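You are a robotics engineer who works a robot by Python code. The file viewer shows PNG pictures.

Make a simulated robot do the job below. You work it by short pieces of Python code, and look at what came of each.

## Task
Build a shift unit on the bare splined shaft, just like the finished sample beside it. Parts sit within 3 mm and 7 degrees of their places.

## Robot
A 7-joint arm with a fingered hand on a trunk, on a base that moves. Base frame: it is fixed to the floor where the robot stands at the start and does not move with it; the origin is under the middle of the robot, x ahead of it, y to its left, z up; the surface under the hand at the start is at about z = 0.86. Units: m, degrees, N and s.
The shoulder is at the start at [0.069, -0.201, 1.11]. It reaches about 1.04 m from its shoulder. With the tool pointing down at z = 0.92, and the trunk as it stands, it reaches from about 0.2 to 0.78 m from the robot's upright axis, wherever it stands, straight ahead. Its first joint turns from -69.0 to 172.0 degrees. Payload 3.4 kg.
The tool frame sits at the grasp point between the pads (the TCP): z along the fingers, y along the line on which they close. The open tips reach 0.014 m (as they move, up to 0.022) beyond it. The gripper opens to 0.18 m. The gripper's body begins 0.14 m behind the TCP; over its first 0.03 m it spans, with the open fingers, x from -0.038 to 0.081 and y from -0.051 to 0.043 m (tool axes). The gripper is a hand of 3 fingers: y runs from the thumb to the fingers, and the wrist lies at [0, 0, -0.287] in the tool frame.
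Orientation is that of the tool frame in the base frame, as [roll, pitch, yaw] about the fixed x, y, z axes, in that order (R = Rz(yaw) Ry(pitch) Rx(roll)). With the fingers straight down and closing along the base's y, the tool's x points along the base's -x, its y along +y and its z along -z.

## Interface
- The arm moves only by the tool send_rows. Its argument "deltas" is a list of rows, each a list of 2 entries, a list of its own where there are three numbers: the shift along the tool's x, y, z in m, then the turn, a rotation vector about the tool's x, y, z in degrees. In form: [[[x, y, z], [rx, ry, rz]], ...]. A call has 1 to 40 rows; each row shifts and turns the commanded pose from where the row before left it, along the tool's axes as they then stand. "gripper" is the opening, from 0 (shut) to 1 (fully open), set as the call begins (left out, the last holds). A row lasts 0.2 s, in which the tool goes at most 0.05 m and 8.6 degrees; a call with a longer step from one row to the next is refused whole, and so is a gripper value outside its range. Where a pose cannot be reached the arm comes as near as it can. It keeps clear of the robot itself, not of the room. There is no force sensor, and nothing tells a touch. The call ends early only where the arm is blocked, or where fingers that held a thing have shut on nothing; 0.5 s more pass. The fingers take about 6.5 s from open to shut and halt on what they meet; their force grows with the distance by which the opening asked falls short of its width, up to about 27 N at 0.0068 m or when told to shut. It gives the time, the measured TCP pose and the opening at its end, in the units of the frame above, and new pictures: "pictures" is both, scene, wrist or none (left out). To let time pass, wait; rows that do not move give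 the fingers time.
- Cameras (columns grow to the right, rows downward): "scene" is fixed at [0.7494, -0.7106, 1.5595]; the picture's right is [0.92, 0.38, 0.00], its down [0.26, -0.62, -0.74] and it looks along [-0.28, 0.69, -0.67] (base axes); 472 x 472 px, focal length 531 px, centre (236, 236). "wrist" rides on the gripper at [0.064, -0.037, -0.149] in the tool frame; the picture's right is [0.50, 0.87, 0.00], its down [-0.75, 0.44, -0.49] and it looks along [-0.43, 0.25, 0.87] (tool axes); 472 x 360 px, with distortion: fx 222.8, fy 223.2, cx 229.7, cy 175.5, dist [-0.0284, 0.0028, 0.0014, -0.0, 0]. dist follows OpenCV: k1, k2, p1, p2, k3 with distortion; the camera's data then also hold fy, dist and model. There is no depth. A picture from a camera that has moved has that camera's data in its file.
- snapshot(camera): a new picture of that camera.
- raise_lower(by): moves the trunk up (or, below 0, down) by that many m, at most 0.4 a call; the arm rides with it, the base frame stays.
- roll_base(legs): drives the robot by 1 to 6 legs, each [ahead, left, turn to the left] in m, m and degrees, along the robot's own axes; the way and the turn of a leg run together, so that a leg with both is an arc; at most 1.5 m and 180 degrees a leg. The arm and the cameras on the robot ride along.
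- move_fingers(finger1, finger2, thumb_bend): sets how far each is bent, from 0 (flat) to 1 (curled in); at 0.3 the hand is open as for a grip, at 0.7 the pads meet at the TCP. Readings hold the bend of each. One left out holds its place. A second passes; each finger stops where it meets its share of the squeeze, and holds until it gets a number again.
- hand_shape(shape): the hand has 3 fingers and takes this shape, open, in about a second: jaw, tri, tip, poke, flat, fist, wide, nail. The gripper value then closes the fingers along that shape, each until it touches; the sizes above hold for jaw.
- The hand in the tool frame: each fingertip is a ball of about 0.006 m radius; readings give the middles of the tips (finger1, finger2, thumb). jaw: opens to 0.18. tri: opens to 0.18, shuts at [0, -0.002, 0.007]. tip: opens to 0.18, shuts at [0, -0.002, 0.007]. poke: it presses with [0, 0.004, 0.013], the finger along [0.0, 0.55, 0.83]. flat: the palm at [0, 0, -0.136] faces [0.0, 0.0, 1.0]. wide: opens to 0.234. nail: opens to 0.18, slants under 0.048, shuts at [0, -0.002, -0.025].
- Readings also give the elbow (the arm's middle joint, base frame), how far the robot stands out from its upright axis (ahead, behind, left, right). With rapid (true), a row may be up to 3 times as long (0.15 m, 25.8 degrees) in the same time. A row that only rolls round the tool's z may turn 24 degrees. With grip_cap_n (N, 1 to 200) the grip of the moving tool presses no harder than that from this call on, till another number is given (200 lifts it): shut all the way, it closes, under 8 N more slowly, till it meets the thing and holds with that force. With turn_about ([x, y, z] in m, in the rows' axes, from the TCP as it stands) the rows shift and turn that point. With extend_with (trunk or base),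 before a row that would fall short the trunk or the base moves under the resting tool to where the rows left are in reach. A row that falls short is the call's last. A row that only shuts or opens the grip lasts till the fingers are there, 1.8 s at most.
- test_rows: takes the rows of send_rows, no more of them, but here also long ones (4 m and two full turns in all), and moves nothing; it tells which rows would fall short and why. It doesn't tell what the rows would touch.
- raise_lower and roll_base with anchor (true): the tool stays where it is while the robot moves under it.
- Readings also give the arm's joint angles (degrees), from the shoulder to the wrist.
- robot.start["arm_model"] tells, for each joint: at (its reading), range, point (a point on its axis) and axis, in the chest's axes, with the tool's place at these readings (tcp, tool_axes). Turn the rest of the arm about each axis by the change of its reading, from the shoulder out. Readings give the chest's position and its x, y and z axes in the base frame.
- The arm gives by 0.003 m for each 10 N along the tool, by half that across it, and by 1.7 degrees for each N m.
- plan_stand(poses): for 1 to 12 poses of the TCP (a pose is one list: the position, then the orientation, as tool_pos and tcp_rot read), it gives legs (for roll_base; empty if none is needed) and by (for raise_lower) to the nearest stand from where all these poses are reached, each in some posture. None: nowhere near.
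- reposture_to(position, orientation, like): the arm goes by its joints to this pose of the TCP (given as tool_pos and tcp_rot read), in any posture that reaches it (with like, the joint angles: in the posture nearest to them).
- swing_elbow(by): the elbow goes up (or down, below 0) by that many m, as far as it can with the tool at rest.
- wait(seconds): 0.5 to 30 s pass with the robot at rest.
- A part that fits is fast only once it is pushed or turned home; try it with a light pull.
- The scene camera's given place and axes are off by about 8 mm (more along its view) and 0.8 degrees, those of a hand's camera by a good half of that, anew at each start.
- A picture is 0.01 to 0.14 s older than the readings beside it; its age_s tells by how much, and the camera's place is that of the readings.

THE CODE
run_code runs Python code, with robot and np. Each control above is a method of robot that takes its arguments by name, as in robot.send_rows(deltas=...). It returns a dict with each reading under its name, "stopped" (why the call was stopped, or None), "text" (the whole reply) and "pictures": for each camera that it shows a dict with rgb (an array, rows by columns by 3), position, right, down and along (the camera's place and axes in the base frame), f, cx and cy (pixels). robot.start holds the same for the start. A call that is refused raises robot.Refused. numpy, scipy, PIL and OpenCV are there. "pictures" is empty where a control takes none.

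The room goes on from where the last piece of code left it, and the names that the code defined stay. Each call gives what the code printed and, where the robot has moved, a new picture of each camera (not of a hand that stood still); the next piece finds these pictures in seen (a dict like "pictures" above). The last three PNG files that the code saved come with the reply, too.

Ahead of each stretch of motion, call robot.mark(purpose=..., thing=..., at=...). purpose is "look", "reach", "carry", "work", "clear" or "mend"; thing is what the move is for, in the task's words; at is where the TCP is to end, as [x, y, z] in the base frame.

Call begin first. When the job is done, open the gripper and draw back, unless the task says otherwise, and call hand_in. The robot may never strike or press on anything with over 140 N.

Request:
begin()

```text
The code runs in /workdir/runs/start0.
time_s: 0.0
tool_pos: [0.3929, -0.3475, 1.2307]
tcp_rot: [179.8, 0.0, 180.0]
opening: 0.1799
shape: jaw
bend: [0.3, 0.3, 0.3]
fingertips: [[0.0834, 0.0481, 0.0066], [-0.0839, 0.0476, 0.0068], [0.0001, -0.0957, 0.0073]]
joint angles: [13.3, 135.0, 19.6, 89.8, -42.6, 107.7, 104.2]
elbow: [0.0796, -0.465, 1.3892]
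trunk travel left (down, up): [-0.219, 0.323]
robot x, y, heading: [0.0012, -0.0015, 0.0]
stands out: [0.485, 0.256, 0.238, 0.553]
chest position: [0.0523, -0.0067, 1.1129]
chest axes: [[0.9862, 0.0008, -0.1656], [0.0, 1.0, 0.0051], [0.1656, -0.005, 0.9862]]
at 0 s; pictures: scene, wrist
```

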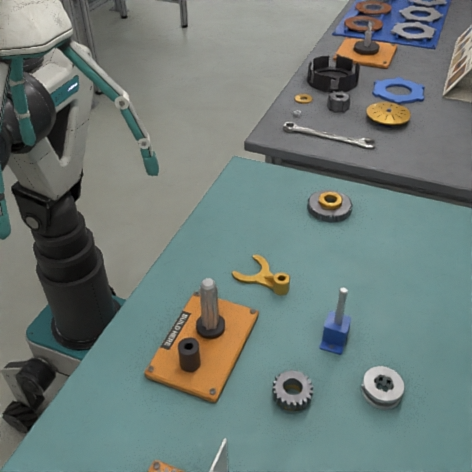

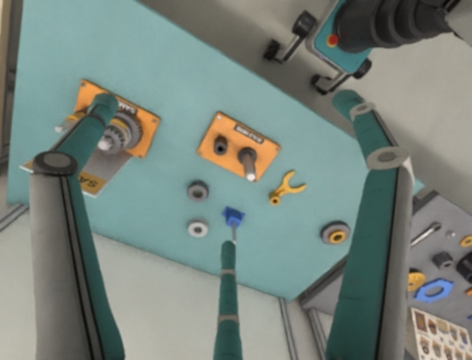

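```python
from PIL import Image
import cv2, json
print({k:v for k,v in robot.start.items() if k not in ('pictures','text')})
for k,p in robot.start['pictures'].items():
    print(k,{a:b for a,b in p.items() if a!='rgb'})
def up(img,box,s,name):
    x0,y0,x1,y1=box
    im=Image.fromarray(img[y0:y1,x0:x1]).resize(((x1-x0)*s,(y1-y0)*s),Image.BICUBIC)
    im.save(name)
S0=robot.start['pictures']['scene'];W0=robot.start['pictures']['wrist']
up(S0['rgb'],(130,170,430,472),4,'a.png')
up(W0['rgb'],(10,50,190,210),6,'b.png')
up(W0['rgb'],(170,90,370,260),6,'c.png')
```

```text
{'stopped': None, 'time_s': 0.0, 'tool_pos': [0.3929, -0.3475, 1.2307], 'tcp_rot': [179.8, 0.0, 180.0], 'opening': 0.1799, 'shape': 'jaw', 'bend': [0.3, 0.3, 0.3], 'fingertips': [[0.0834, 0.0481, 0.0066], [-0.0839, 0.0476, 0.0068], [0.0001, -0.0957, 0.0073]], 'joint angles': [13.3, 135.0, 19.6, 89.8, -42.6, 107.7, 104.2], 'elbow': [0.0796, -0.465, 1.3892], 'trunk travel left (down, up)': [-0.219, 0.323], 'robot x, y, heading': [0.0012, -0.0015, 0.0], 'stands out': [0.485, 0.256, 0.238, 0.553], 'chest position': [0.0523, -0.0067, 1.1129], 'chest axes': [[0.9862, 0.0008, -0.1656], [0.0, 1.0, 0.0051], [0.1656, -0.005, 0.9862]], 'arm_model': {'at': [13.33, 134.99, 19.62, 89.79, -42.59, 107.69, 104.19], 'range': [[-66.0, 170.0], [-23.0, 147.0], [-147.0, 147.0], [2.0, 144.0], [-164.0, 164.0], [-115.0, 115.0], [-172.0, 172.0]], 'point': [[0.0171, -0.1204, 0.0009], [0.0171, -0.1953, 0.0012], [-0.002, -0.2766, 0.081], [-0.0189, -0.4584, 0.2816], [0.0735, -0.4542, 0.3551], [0.2653, -0.3328, 0.4609], [0.2745, -0.3333, 0.4067]], 'axis': [[-0.0008, -1.0, 0.005], [-0.9725, -0.0003, -0.233], [-0.1653, -0.7036, 0.6911], [-0.4811, 0.6692, 0.5663], [0.8603, 0.2363, 0.4517], [-0.2402, 0.9694, -0.0497], [0.167, -0.0092, -0.9859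]], 'slides': [False, False, False, False, False, False, False], 'tcp': [0.3133, -0.3354, 0.1777], 'tool_axes': [[-0.986, 0.0, -0.167], [0.0016, 1.0, -0.009], [0.167, -0.0092, -0.9859]]}}
scene {'position': array([ 0.7494, -0.7106,  1.5595]), 'right': array([0.9234, 0.3839, 0.    ]), 'down': array([ 0.2574, -0.619 , -0.742 ]), 'along': array([-0.2849,  0.6851, -0.6704]), 'f': 531.3, 'cx': 236.0, 'cy': 236.0, 'age_s': 0.095}
wrist {'position': array([ 0.3291, -0.3857,  1.3793]), 'right': array([-0.4994,  0.8663,  0.0024]), 'down': array([0.7544, 0.4335, 0.4929]), 'along': array([ 0.426 ,  0.248 , -0.8701]), 'f': 222.8, 'cx': 229.7, 'cy': 175.5, 'fy': 223.2, 'dist': array([-0.0284,  0.0028,  0.0014, -0.    ,  0.    ]), 'model': 'radial', 'age_s': 0.1}
at 0 s; pictures: a.png, b.png, c.png
```

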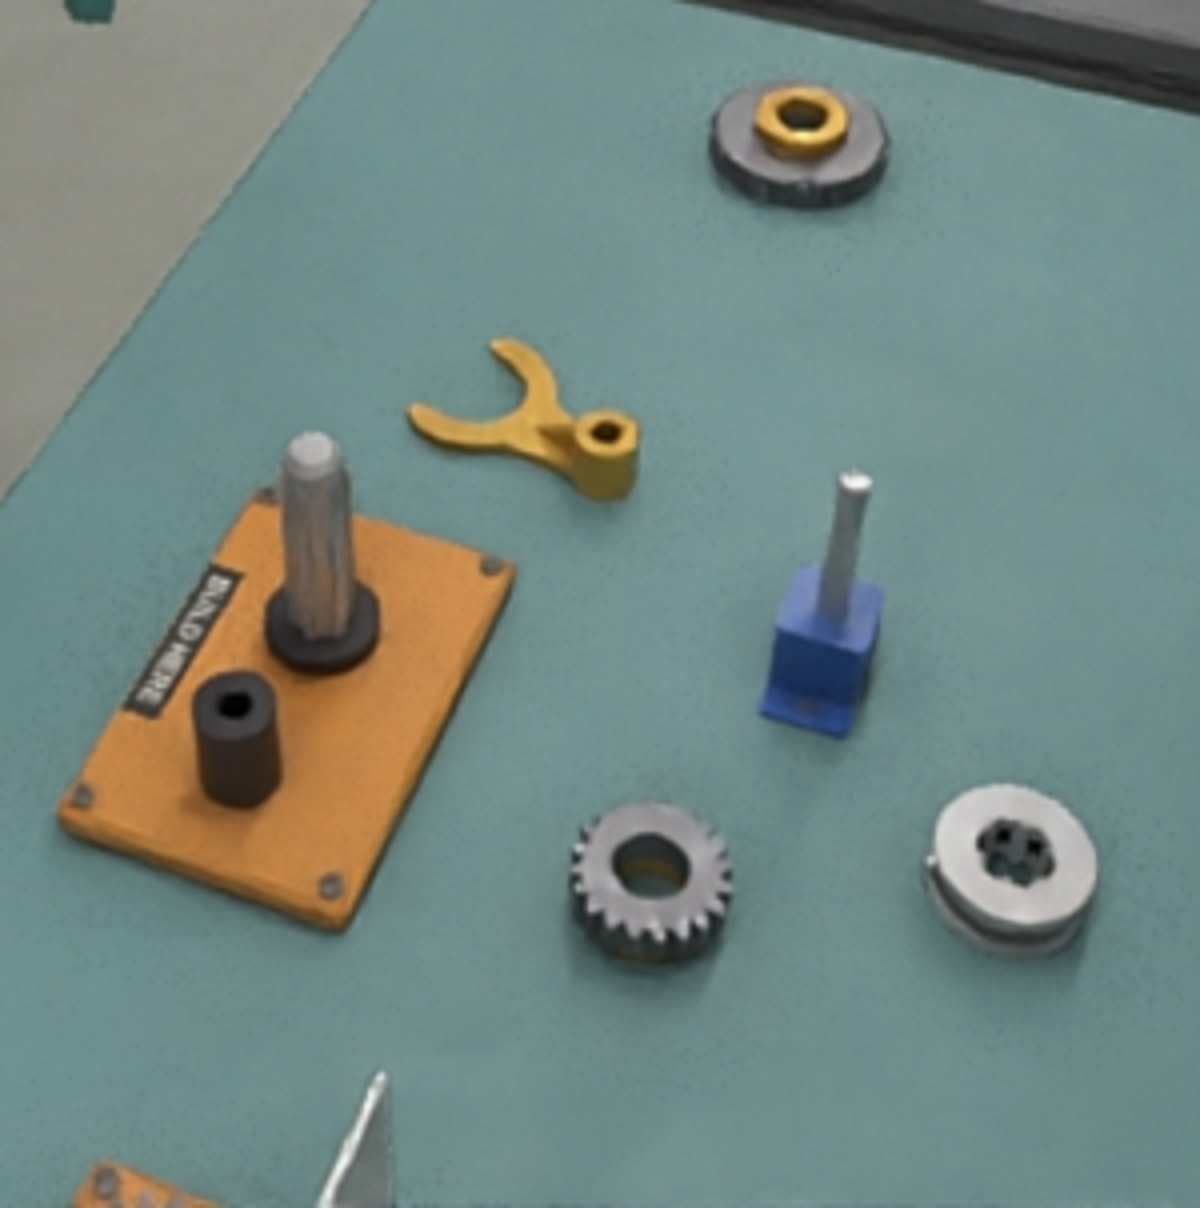

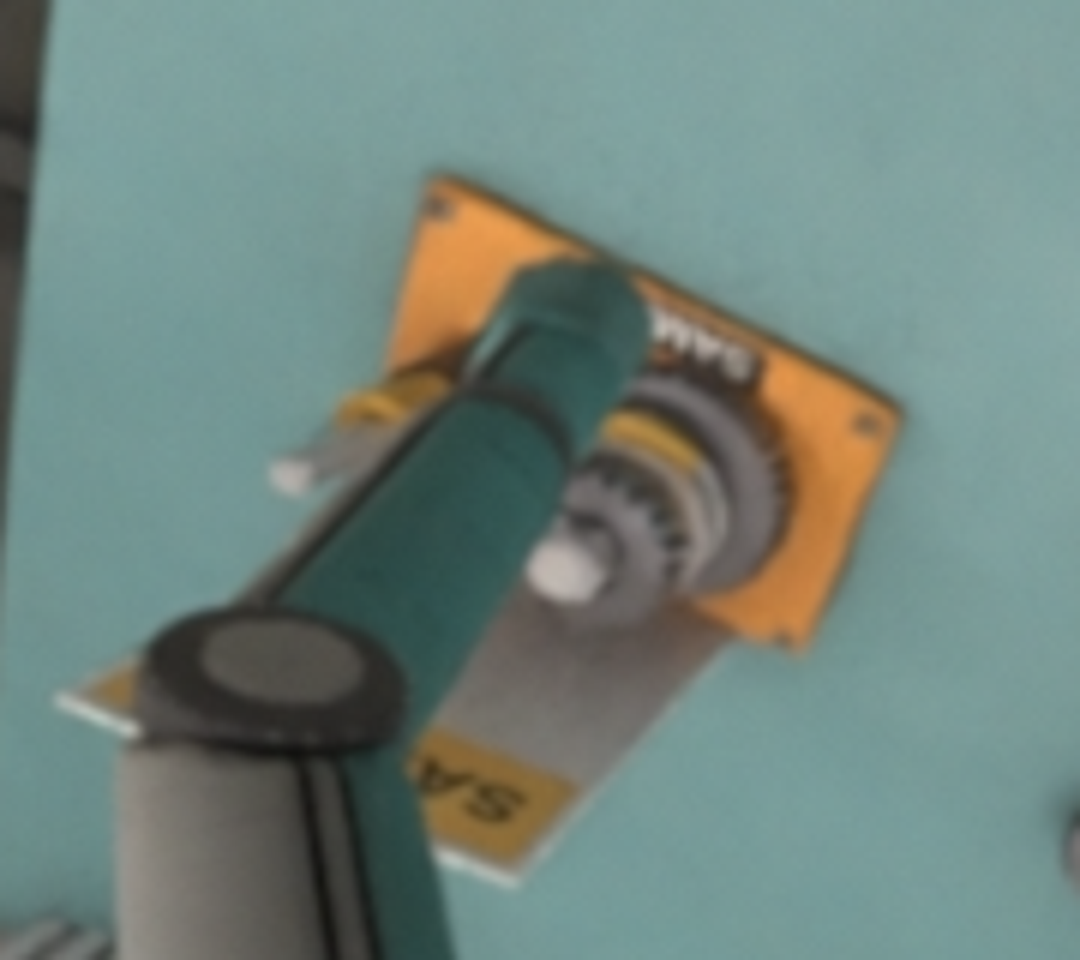

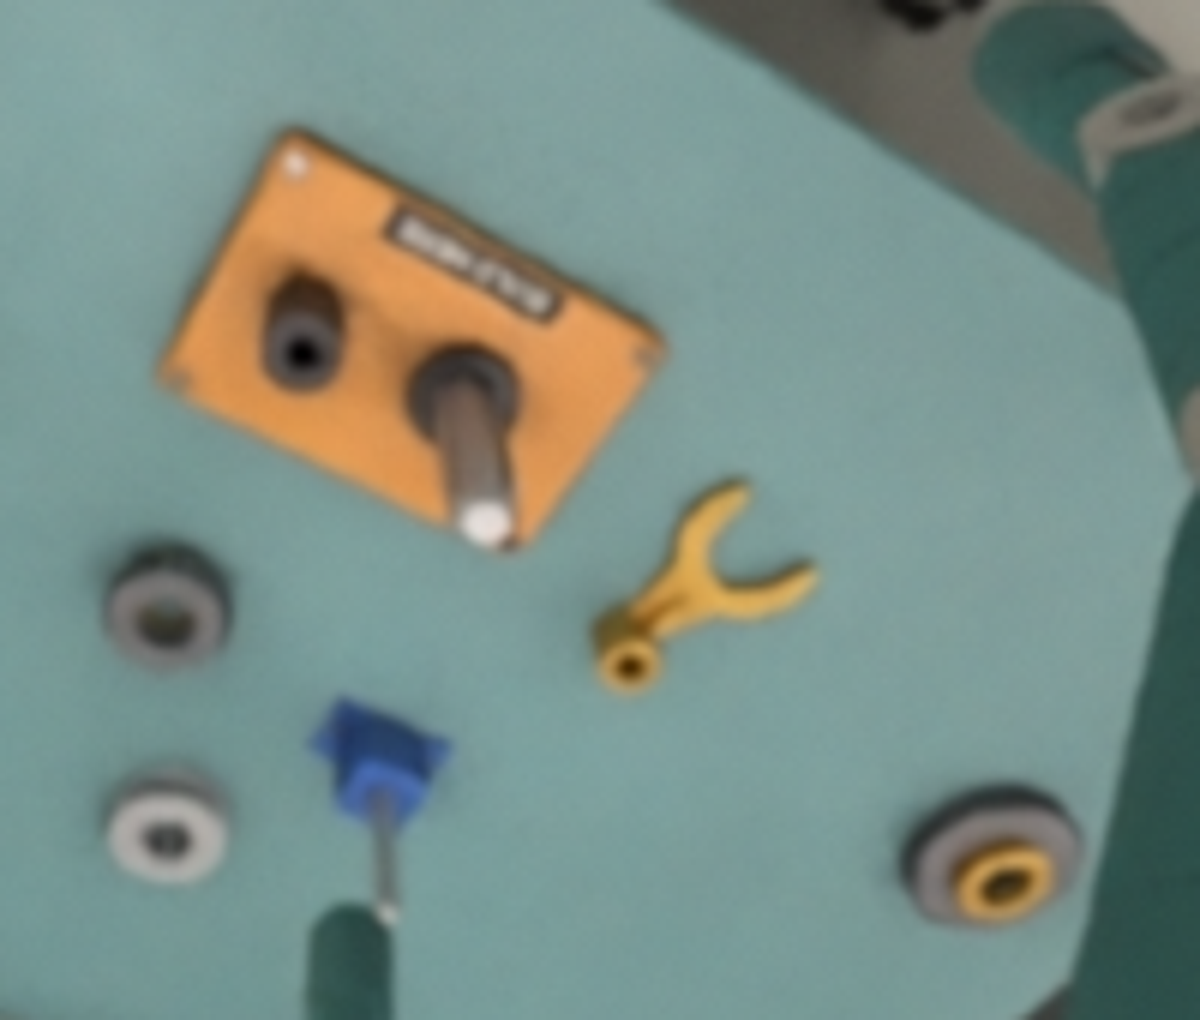

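```python
from scipy.spatial.transform import Rotation as Rot
from scipy.optimize import least_squares
np.set_printoptions(precision=4,suppress=True,linewidth=150)
def camR(c): return np.stack([c['right'],c['down'],c['along']],1)
def Kd(c):
    K=np.array([[c['f'],0,c['cx']],[0,c.get('fy',c['f']),c['cy']],[0,0,1.]])
    return K,np.array(c.get('dist',np.zeros(5)),float)
def ray(c,u,v):
    K,d=Kd(c)
    p=cv2.undistortPoints(np.array([[[u,v]]],float),K,d)[0,0]
    r=camR(c)@np.array([p[0],p[1],1.]);return np.array(c['position'],float),r/np.linalg.norm(r)
def proj(c,P):
    P=np.atleast_2d(np.array(P,float));K,d=Kd(c)
    q=(P-c['position'])@camR(c)
    x=q[:,0]/q[:,2];y=q[:,1]/q[:,2];r2=x*x+y*y
    k=1+d[0]*r2+d[1]*r2*r2+d[4]*r2**3
    xd=x*k+2*d[2]*x*y+d[3]*(r2+2*x*x);yd=y*k+d[2]*(r2+2*y*y)+2*d[3]*x*y
    return np.stack([K[0,0]*xd+K[0,2],K[1,1]*yd+K[1,2]],1)
def onz(c,u,v,z):
    o,r=ray(c,u,v);return o+r*(z-o[2])/r[2]
def tri(obs):
    A=np.zeros((3,3));b=np.zeros(3)
    for c,u,v in obs:
        o,r=ray(c,u,v);M=np.eye(3)-np.outer(r,r);A+=M;b+=M@o
    P=np.linalg.solve(A,b)
    return P,[np.round(proj(c,P)[0]-[u,v],1) for c,u,v in obs]
sa=lambda x,y:(130+x/4,170+y/4)
wc=lambda x,y:(170+x/6,90+y/6)
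pts={'shafttop':((313,452),(485,522)),'socket':((235,704),(302,353)),'forkboss':((605,432),(629,666)),'rodtop':((854,482),(388,912)),
'small':((651,864),(166,620)),'sleeve':((1016,851),(166,839)),'big':((801,115),(1004,883)),'s1':((82,796),(295,163)),'s2':((331,886),(177,379)),'s3':((491,565),(510,545)),'s4':((267,494),(645,356)),
'tipA':((413,410),(742,485)),'tipB':((497,344),(812,570))}
for k,(a,b) in pts.items():
    print(k,*tri([(S0,*sa(*a)),(W0,*wc(*b))]))
for a in [(437,207),(866,423),(785,640)]:
    print(onz(W0,10+a[0]/6,50+a[1]/6,0.868))
up(S0['rgb'],(0,0,472,472),2,'a.png');up(W0['rgb'],(0,0,472,360),3,'b.png')
```

```text
shafttop [ 0.5056 -0.2322  0.9816] [array([-0.3,  0.3]), array([0.2, 0.3])]
socket [ 0.5058 -0.3061  0.9205] [array([-0.5,  0.4]), array([0.2, 0.4])]
forkboss [ 0.5781 -0.0982  0.8891] [array([-0.7,  1. ]), array([0.4, 0.7])]
rodtop [ 0.6925 -0.1598  0.9698] [array([-0.5,  0.7]), array([0.2, 0.4])]
small [ 0.6618 -0.2903  0.8858] [array([-0.9,  0.9]), array([0.3, 0.6])]
sleeve [ 0.7823 -0.2323  0.8824] [array([-0.8,  1.1]), array([0.3, 0.6])]
big [0.5972 0.1551 0.8832] [array([-0.7,  1.6]), array([0.7, 1. ])]
s1 [ 0.4556 -0.3385  0.8785] [array([-0.3,  0.2]), array([0.1, 0.2])]
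s2 [ 0.5573 -0.3377  0.8785] [array([-0.5,  0.4]), array([0.2, 0.3])]
s3 [ 0.5563 -0.176   0.8776] [array([-0.5,  0.5]), array([0.2, 0.4])]
s4 [ 0.454  -0.1774  0.8786] [array([-0.7,  0.6]), array([0.3, 0.5])]
tipA [ 0.4867 -0.0967  0.8641] [array([-1.1,  1.3]), array([0.6, 1. ])]
tipB [ 0.506  -0.0405  0.8625] [array([-0.9,  1.2]), array([0.5, 0.9])]
[ 0.5415 -0.6296  0.868 ]
[ 0.5395 -0.4651  0.868 ]
[ 0.6439 -0.4619  0.868 ]
at 0 s; pictures: a.png, b.png
```

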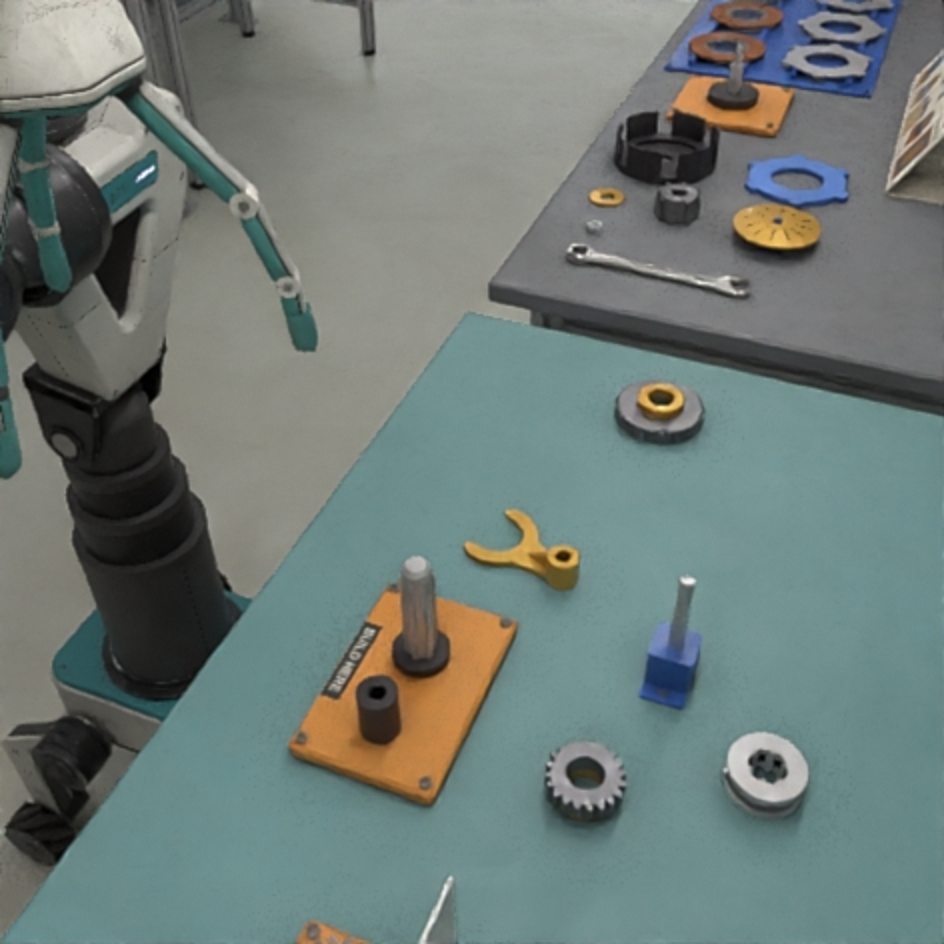

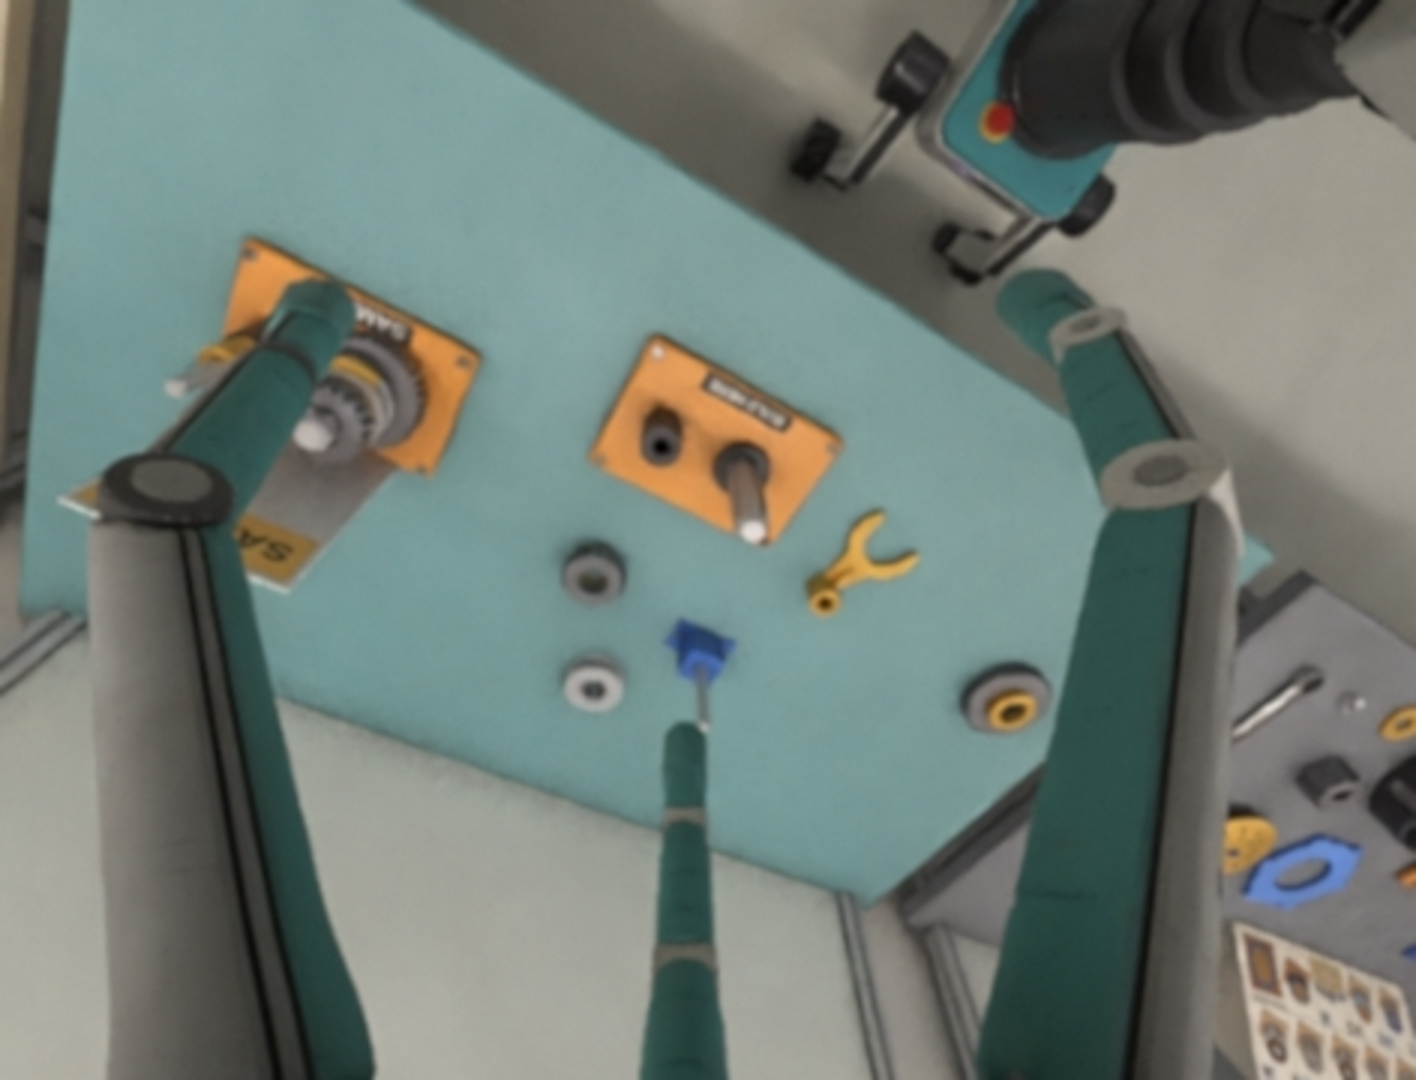

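```python
def RR(rpy): return Rot.from_euler('xyz',rpy,degrees=True).as_matrix()
def rpy(R): return Rot.from_matrix(R).as_euler('xyz',degrees=True)
def rv(v): return Rot.from_rotvec(np.array(v,float),degrees=True).as_matrix()
RD=RR([180,0,180])
def down(yaw): return rv([0,0,yaw])@RD
cmd={'p':np.array(robot.start['tool_pos']),'R':RR(robot.start['tcp_rot'])}
last=robot.start
R0=RR(robot.start['tcp_rot']);p0=np.array(robot.start['tool_pos'])
CT=R0.T@(W0['position']-p0);CR=R0.T@camR(W0)
print(CT,CR)
def wcam(p,R):
    c=dict(W0);c['position']=np.array(p)+R@CT;M=R@CR
    c['right'],c['down'],c['along']=M[:,0],M[:,1],M[:,2];return c
def mkrows(wps,step=0.04,ang=8.0,p=None,R=None):
    p=cmd['p'].copy() if p is None else p;R=cmd['R'].copy() if R is None else R
    rows=[];poses=[]
    for w in wps:
        q,Q=np.array(w[0],float),w[1]
        st=w[2] if len(w)>2 else step
        d=Rot.from_matrix(R.T@Q).as_rotvec(degrees=True)
        n=max(1,int(np.ceil(max(np.linalg.norm(q-p)/st,np.linalg.norm(d)/ang)-1e-6)))
        dp=(q-p)/n
        for i in range(n):
            rows.append([(R.T@dp).tolist(),(d/n).tolist()]);p=p+dp;R=R@rv(d/n);poses.append((p.copy(),R.copy()))
    return rows,poses
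def circ(c,r,n=60):
    t=np.linspace(0,2*np.pi,n);return np.array(c)+np.stack([r*np.cos(t),r*np.sin(t),0*t],1)
samp=np.array([0.587,-0.516,0])
ims=[]
for p,yaw,tilt in [((0.47,-0.53,0.96),-30,30),((0.48,-0.53,0.95),-30,45),((0.48,-0.49,0.95),-55,40),((0.48,-0.5,0.96),-45,30)]:
    a=np.radians(yaw+30);dirv=np.array([np.cos(a),np.sin(a),0])
    R=rv(np.cross([0,0,-1],dirv)*tilt)@down(yaw)
    c=wcam(p,R);im=W0['rgb'].copy()
    for cc,r in [(samp+[0,0,.885],.04),(samp+[0,0,.925],.026),(samp+[0,0,.96],.026),(samp+[0,0,.98],.01),(samp+[0,-.074,.88],.013),(samp+[0,-.074,.95],.013),(samp+[0,-.074,.99],.005)]:
        cv2.polylines(im,[proj(c,circ(cc,r)).astype(np.int32)],True,(255,0,0),1)
    ims.append(im)
    print(c['position'],[(np.array(p)+R@np.array(t)).round(3) for t in robot.start['fingertips']])
    print(robot.test_rows(deltas=mkrows([(p,R)])[0])['text'])
Image.fromarray(np.vstack([np.hstack(ims[:2]),np.hstack(ims[2:])])).save('a.png')
```

```text
[ 0.0638 -0.0377 -0.1487] [[ 0.4994 -0.7544 -0.426 ]
 [ 0.8663  0.4352  0.245 ]
 [ 0.0006 -0.4914  0.871 ]]
[ 0.3315 -0.5307  1.0518] [array([ 0.432, -0.447,  0.93 ]), array([ 0.557, -0.531,  1.002]), array([ 0.432, -0.613,  0.93 ])]
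every row is in reach
fingertips at the last pose, as now bent (base frame): [[0.431, -0.447, 0.932], [0.555, -0.53, 1.005], [0.431, -0.613, 0.933]]
[ 0.3224 -0.5307  1.0028] [array([ 0.451, -0.447,  0.911]), array([ 0.553, -0.531,  1.013]), array([ 0.451, -0.613,  0.911])]
every row is in reach
fingertips at the last pose, as now bent (base frame): [[0.45, -0.447, 0.914], [0.552, -0.53, 1.015], [0.45, -0.613, 0.914]]
[ 0.3416 -0.4263  1.0163] [array([ 0.486, -0.401,  0.914]), array([ 0.551, -0.524,  1.007]), array([ 0.416, -0.552,  0.914])]
every row is in reach
fingertips at the last pose, as now bent (base frame): [[0.485, -0.401, 0.916], [0.549, -0.523, 1.009], [0.414, -0.552, 0.916]]
[ 0.346  -0.4649  1.0518] [array([ 0.464, -0.41 ,  0.93 ]), array([ 0.564, -0.523,  1.002]), array([ 0.422, -0.57 ,  0.93 ])]
every row is in reach
fingertips at the last pose, as now bent (base frame): [[0.464, -0.41, 0.932], [0.563, -0.522, 1.004], [0.421, -0.571, 0.933]]
at 0 s; pictures: scene, wrist, a.png
```

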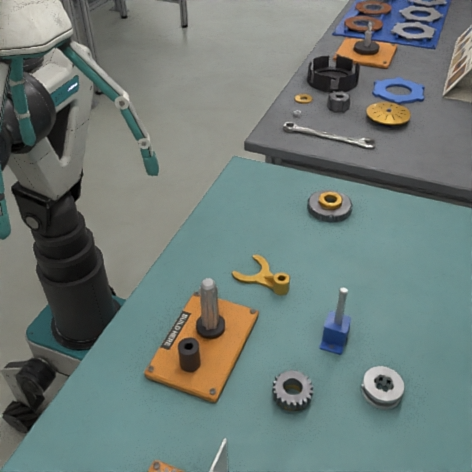

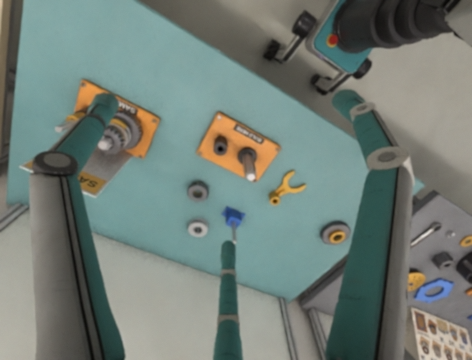

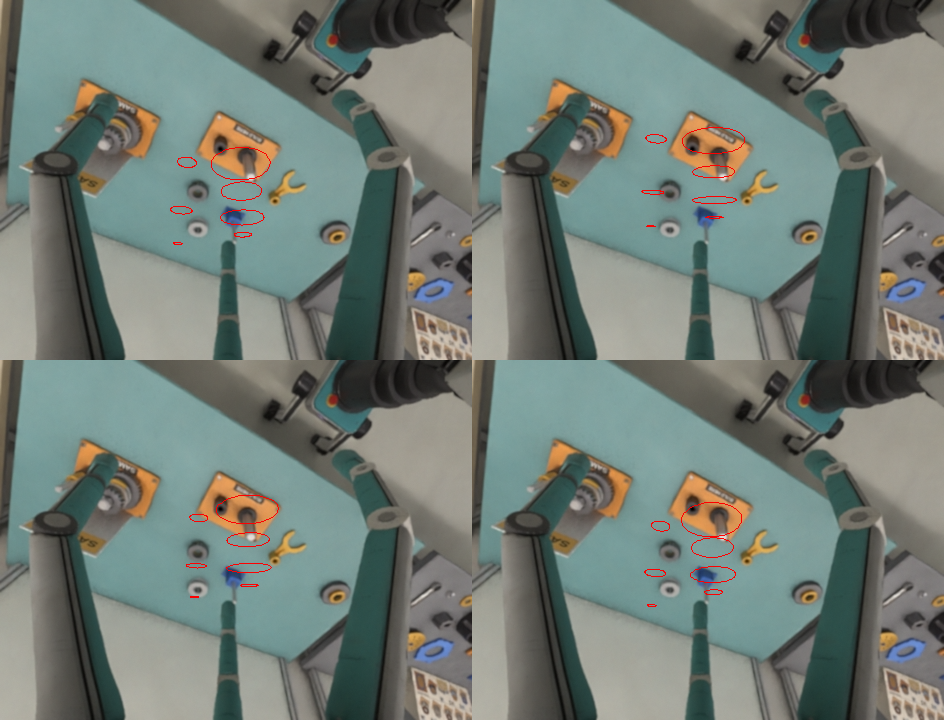

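```python
LOG=[];PICS={'W0':W0}
def show(r):
    print({k:r.get(k) for k in ('stopped','time_s','tool_pos','tcp_rot','opening','bend','fingertips','joint angles','elbow','chest position')})
def go(wps,name=None,step=0.04,ang=8.0,hold=0,**kw):
    global last
    rows,poses=mkrows(wps,step,ang)
    rows+= [[[0,0,0],[0,0,0]]]*hold
    assert len(rows)<=40,len(rows)
    if name: kw['pictures']='both'
    r=robot.send_rows(deltas=rows,**kw)
    if poses: cmd['p'],cmd['R']=poses[-1]
    last=r;LOG.append((name,cmd['p'].copy(),cmd['R'].copy(),r))
    if name:
        PICS['W'+name]=r['pictures']['wrist'];PICS['S'+name]=r['pictures']['scene']
    show(r)
    print('err mm',(np.array(r['tool_pos'])-cmd['p'])*1000,'deg',Rot.from_matrix(RR(r['tcp_rot'])@cmd['R'].T).as_rotvec(degrees=True))
    if r['stopped']: print(r['text'])
    return r
R=rv([0,-45,0])@down(-30);p=[0.495,-0.535,0.955]
robot.mark(purpose='look',thing='finished sample',at=p)
r=go([(p,R)],'1',step=0.035)
print(r['text'])
def upr(img,box,s,name):
    x0,y0,x1,y1=box
    Image.fromarray(img[y0:y1,x0:x1]).resize(((x1-x0)*s,(y1-y0)*s),Image.BICUBIC).rotate(180).save(name)
upr(PICS['W1']['rgb'],(130,80,330,260),6,'a.png')
```

```text
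{'stopped': None, 'time_s': 3.4, 'tool_pos': [0.4971, -0.5332, 0.9589], 'tcp_rot': [153.8, 37.7, 141.2], 'opening': 0.1799, 'bend': [0.3, 0.3, 0.3], 'fingertips': [[0.0834, 0.0481, 0.0066], [-0.0839, 0.0476, 0.0068], [0.0001, -0.0957, 0.0073]], 'joint angles': [70.7, 118.2, -65.1, 114.7, -77.4, 38.9, 117.9], 'elbow': [-0.0632, -0.5544, 1.1985], 'chest position': [0.0503, -0.0073, 1.1142]}
err mm [2.1 1.8 3.9] deg [-0.1858  0.2293  0.2081]
time_s: 3.4
tool_pos: [0.4971, -0.5332, 0.9589]
tcp_rot: [153.8, 37.7, 141.2]
opening: 0.1799
shape: jaw
bend: [0.3, 0.3, 0.3]
fingertips: [[0.0834, 0.0481, 0.0066], [-0.0839, 0.0476, 0.0068], [0.0001, -0.0957, 0.0073]]
joint angles: [70.7, 118.2, -65.1, 114.7, -77.4, 38.9, 117.9]
elbow: [-0.0632, -0.5544, 1.1985]
joints allow a turn about the tool's z of: [200.0, -290.0]
trunk travel left (down, up): [-0.219, 0.323]
robot x, y, heading: [0.0012, -0.0015, 0.0]
stands out: [0.58, 0.257, 0.238, 0.656]
chest position: [0.0503, -0.0073, 1.1142]
chest axes: [[0.9863, 0.001, -0.1649], [0.0, 1.0, 0.0063], [0.1649, -0.0062, 0.9863]]
at 3 s; pictures: scene, wrist, a.png
```

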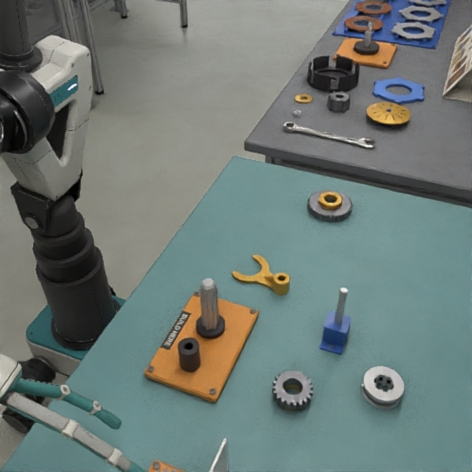

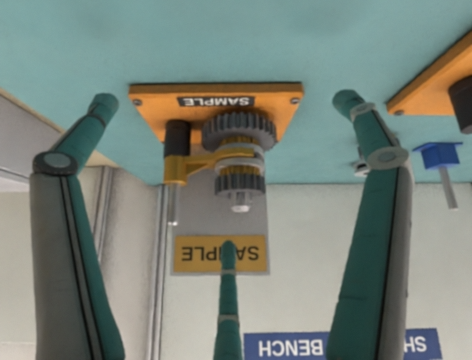

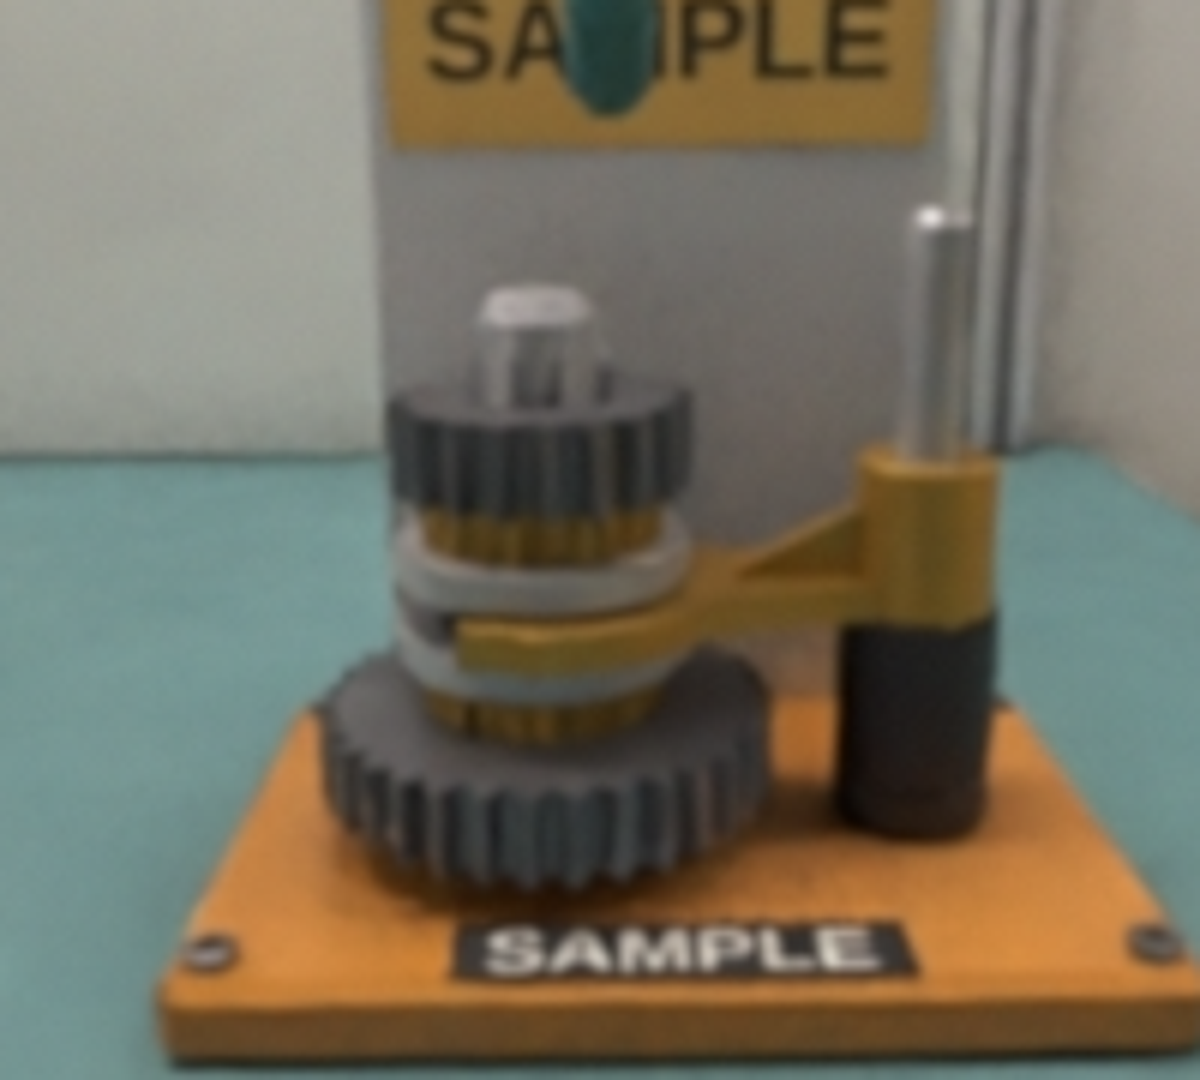

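```python
def snap(cam,n=6):
    L=[robot.snapshot(camera=cam) for i in range(n)]
    c=dict(L[-1]['pictures'][cam]);A=np.array([l['pictures'][cam]['rgb'] for l in L],float)
    c['rgb']=np.clip(A.mean(0)+.5,0,255).astype(np.uint8);c['F']=A.mean(0);c['std']=A.std(0).mean()
    c['reading']={k:v for k,v in L[-1].items() if k!='pictures'}
    return c
W1=snap('wrist');print(W1['std'],W1['reading'],W1['position'],PICS['W1']['position'])
S1=snap('scene');print(S1['std'])
def sharp(img,s=1.2,a=1.2):
    f=img.astype(float);return np.clip(f+a*(f-cv2.GaussianBlur(f,(0,0),s)),0,255).astype(np.uint8)
upr(sharp(W1['rgb']),(150,95,290,235),8,'a.png')
up(sharp(S1['rgb'],1,.7),(260,350,420,425),8,'b.png')
up(sharp(S1['rgb'],1,.7),(165,245,305,385),8,'c.png')
```

```text
5.1379842553062405 {'stopped': None, 'text': 'taken', 'taken': ''} [ 0.3394 -0.5356  1.0111] [ 0.3394 -0.5356  1.0111]
0.8429624263564511
at 3 s; pictures: a.png, b.png, c.png
```

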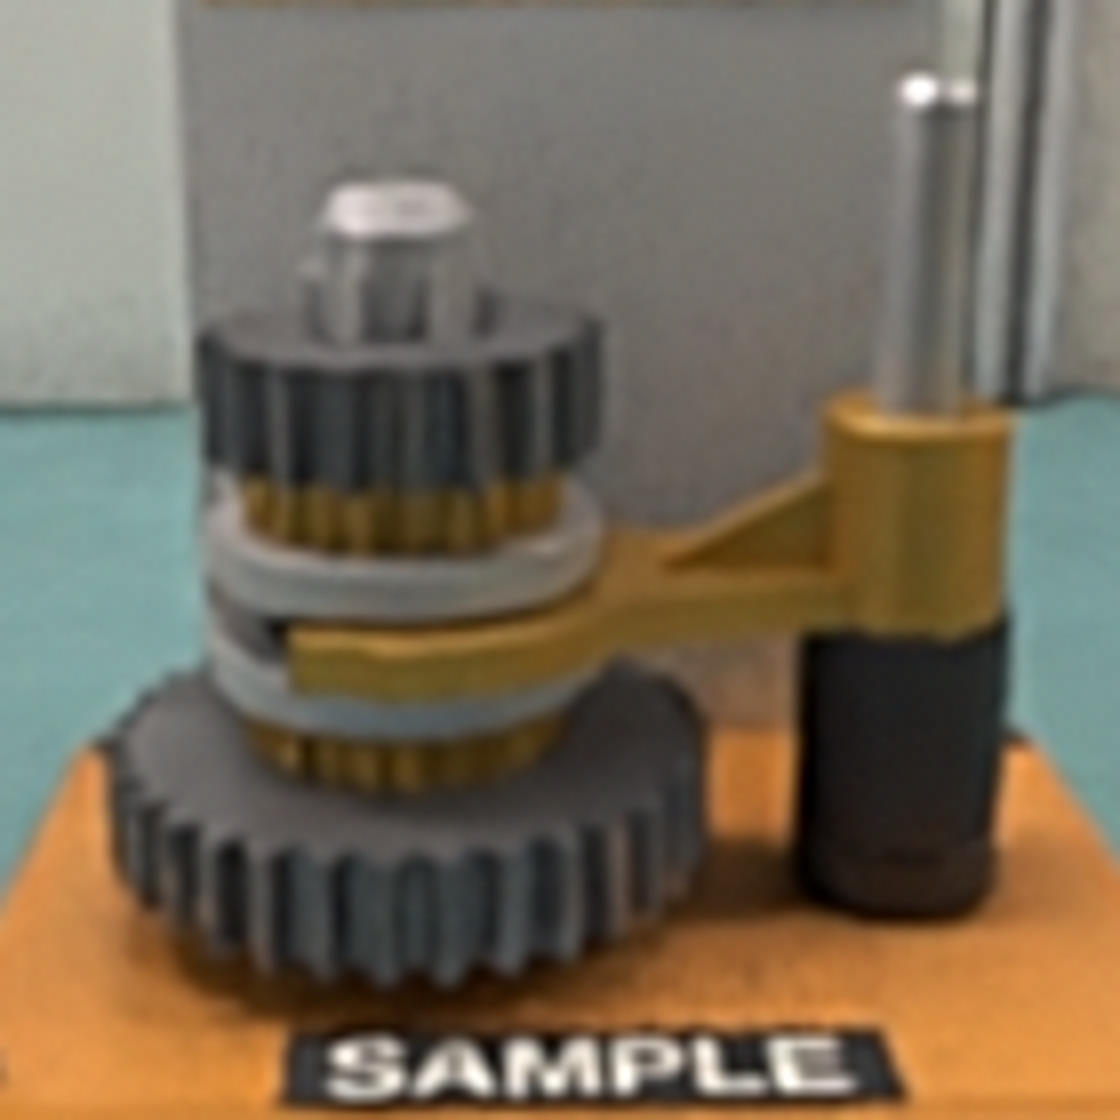

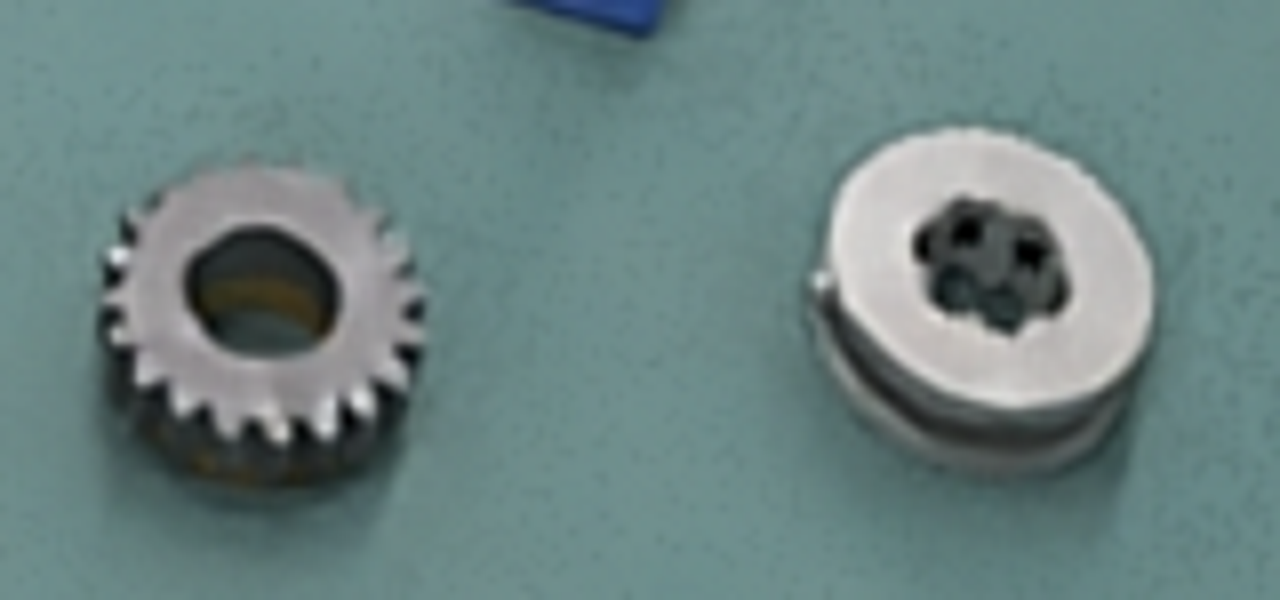

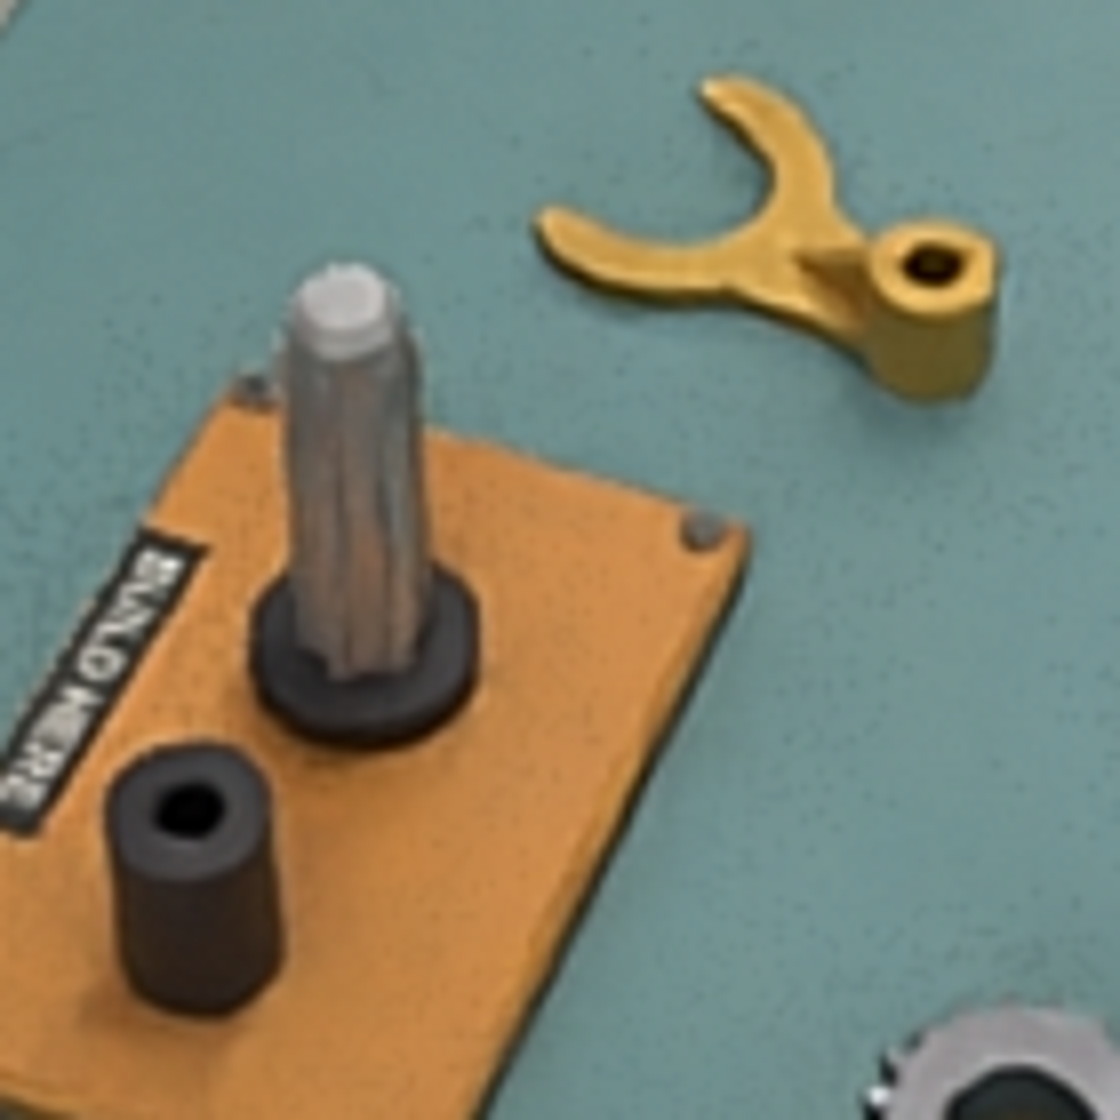

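```python
PICS['W1']=W1;PICS['S1']=S1
robot.mark(purpose='reach',thing='large gear',at=[0.597,0.155,0.875])
r=go([((0.49,-0.50,1.0),rv([0,-30,0])@down(-30)),((0.50,-0.42,1.03),rv([0,-12,0])@down(-30)),((0.577,-0.233,1.015),down(-30))],'2',step=0.035)
PICS['W2']=snap('wrist',4)
up(sharp(PICS['W2']['rgb']),(100,0,400,220),4,'a.png')
```

```text
{'stopped': None, 'time_s': 6.5, 'tool_pos': [0.5775, -0.2336, 1.0187], 'tcp_rot': [-179.8, 0.3, 150.2], 'opening': 0.1799, 'bend': [0.3, 0.3, 0.3], 'fingertips': [[0.0834, 0.0481, 0.0066], [-0.0839, 0.0476, 0.0068], [0.0001, -0.0957, 0.0073]], 'joint angles': [115.9, 48.5, -84.7, 86.1, -80.5, 108.3, 159.3], 'elbow': [0.3338, -0.47, 1.1936], 'chest position': [0.054, -0.0045, 1.1128]}
err mm [ 0.5 -0.6  3.7] deg [-0.3229 -0.1604  0.1995]
at 7 s; pictures: scene, wrist, a.png
```

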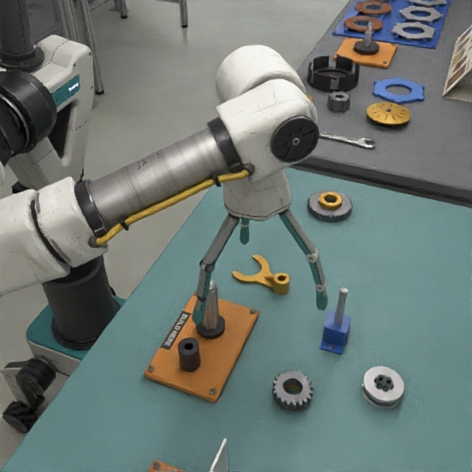

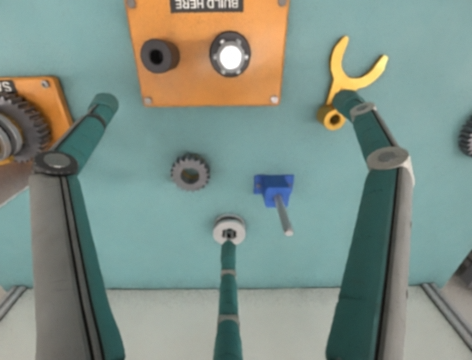

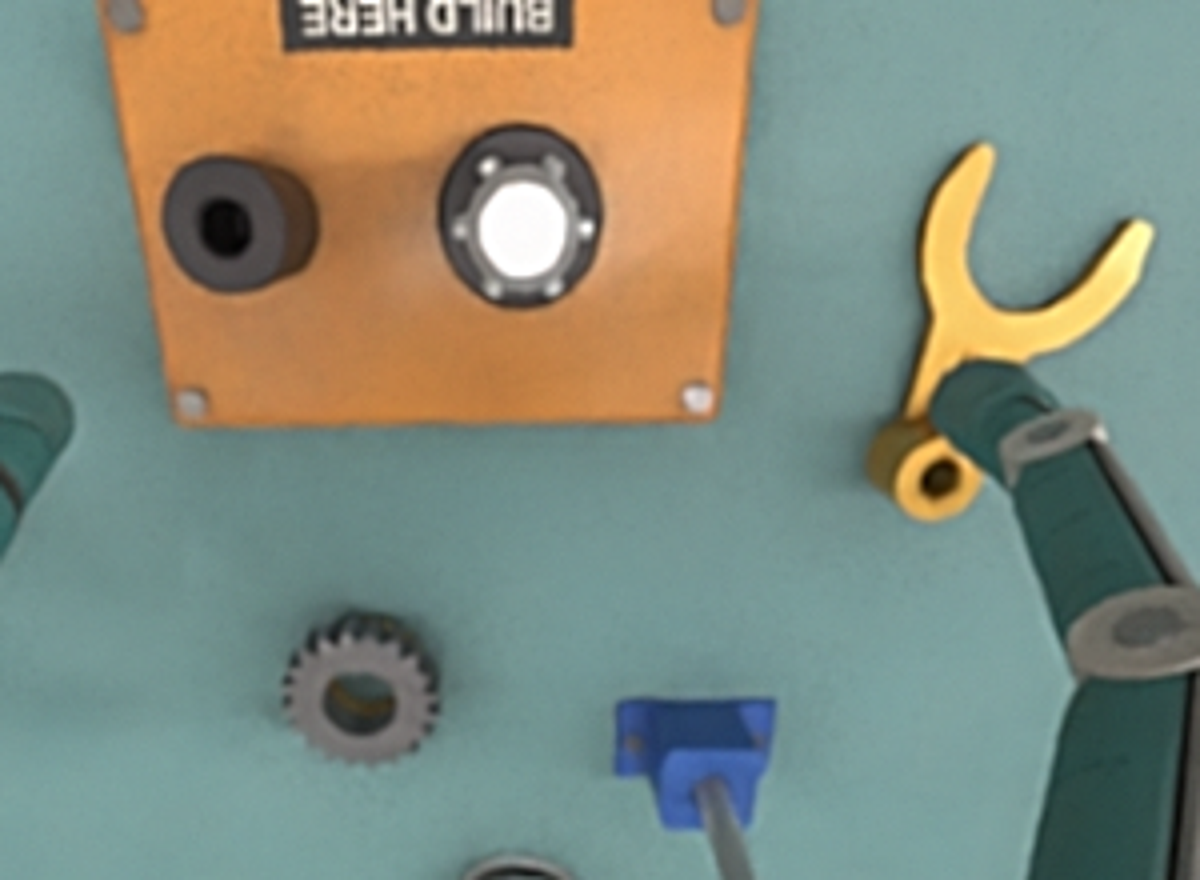

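```python
PICS['S0']=S1  # scene with no hand in the way (averaged)
F0={'shaft':[0.5056,-0.2322,0.9816],'socket':[0.5058,-0.3061,0.9205],'boss':[0.5781,-0.0982,0.8891],'rod':[0.6925,-0.1598,0.9698],
'small':[0.6618,-0.2903,0.8858],'sleeve':[0.7823,-0.2323,0.8824],'big':[0.5972,0.1551,0.8832],'s1':[0.4556,-0.3385,0.8785],'s2':[0.5573,-0.3377,0.8785],'s3':[0.5563,-0.176,0.8776],'s4':[0.454,-0.1774,0.8786],
't1':[0.537,-0.625,0.878],'t4':[0.535,-0.4635,0.878],'t3':[0.638,-0.461,0.878],'tshaft':[0.587,-0.517,0.981],'trod':[0.588,-0.591,0.995]}
def tiles(items,name,h=14,s=7,cols=6):
    T=[]
    for lab,c,uv,marks in items:
        u,v=int(round(uv[0])),int(round(uv[1]))
        im=cv2.copyMakeBorder(c['rgb'],60,60,60,60,cv2.BORDER_CONSTANT)[v+60-h:v+60+h,u+60-h:u+60+h]
        im=cv2.resize(im,None,fx=s,fy=s,interpolation=cv2.INTER_CUBIC)
        for m in marks:
            cv2.drawMarker(im,(int(round((m[0]-u+h)*s-.5)),int(round((m[1]-v+h)*s-.5))),(255,0,0),cv2.MARKER_CROSS,9,1)
        cv2.putText(im,lab,(3,14),0,0.5,(255,255,0),1);T.append(cv2.copyMakeBorder(im,0,4,0,4,cv2.BORDER_CONSTANT))
    while len(T)%cols:T.append(np.zeros_like(T[0]))
    Image.fromarray(np.vstack([np.hstack(T[i:i+cols]) for i in range(0,len(T),cols)])).save(name)
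items=[];OBS={}
for vn in ['S0','W0','W1','W2']:
    c=PICS[vn]
    for k,P in F0.items():
        if (np.array(P)-c['position'])@c['along']<0.03: continue
        uv=proj(c,P)[0]
        if 1<uv[0]<471 and 1<uv[1]<c['rgb'].shape[0]-1:
            items.append((vn+' '+k,c,uv,[uv]));OBS[(vn,k)]=uv
tiles(items[:30],'a.png');tiles(items[30:],'b.png')
```

```text
at 7 s; pictures: a.png, b.png
```

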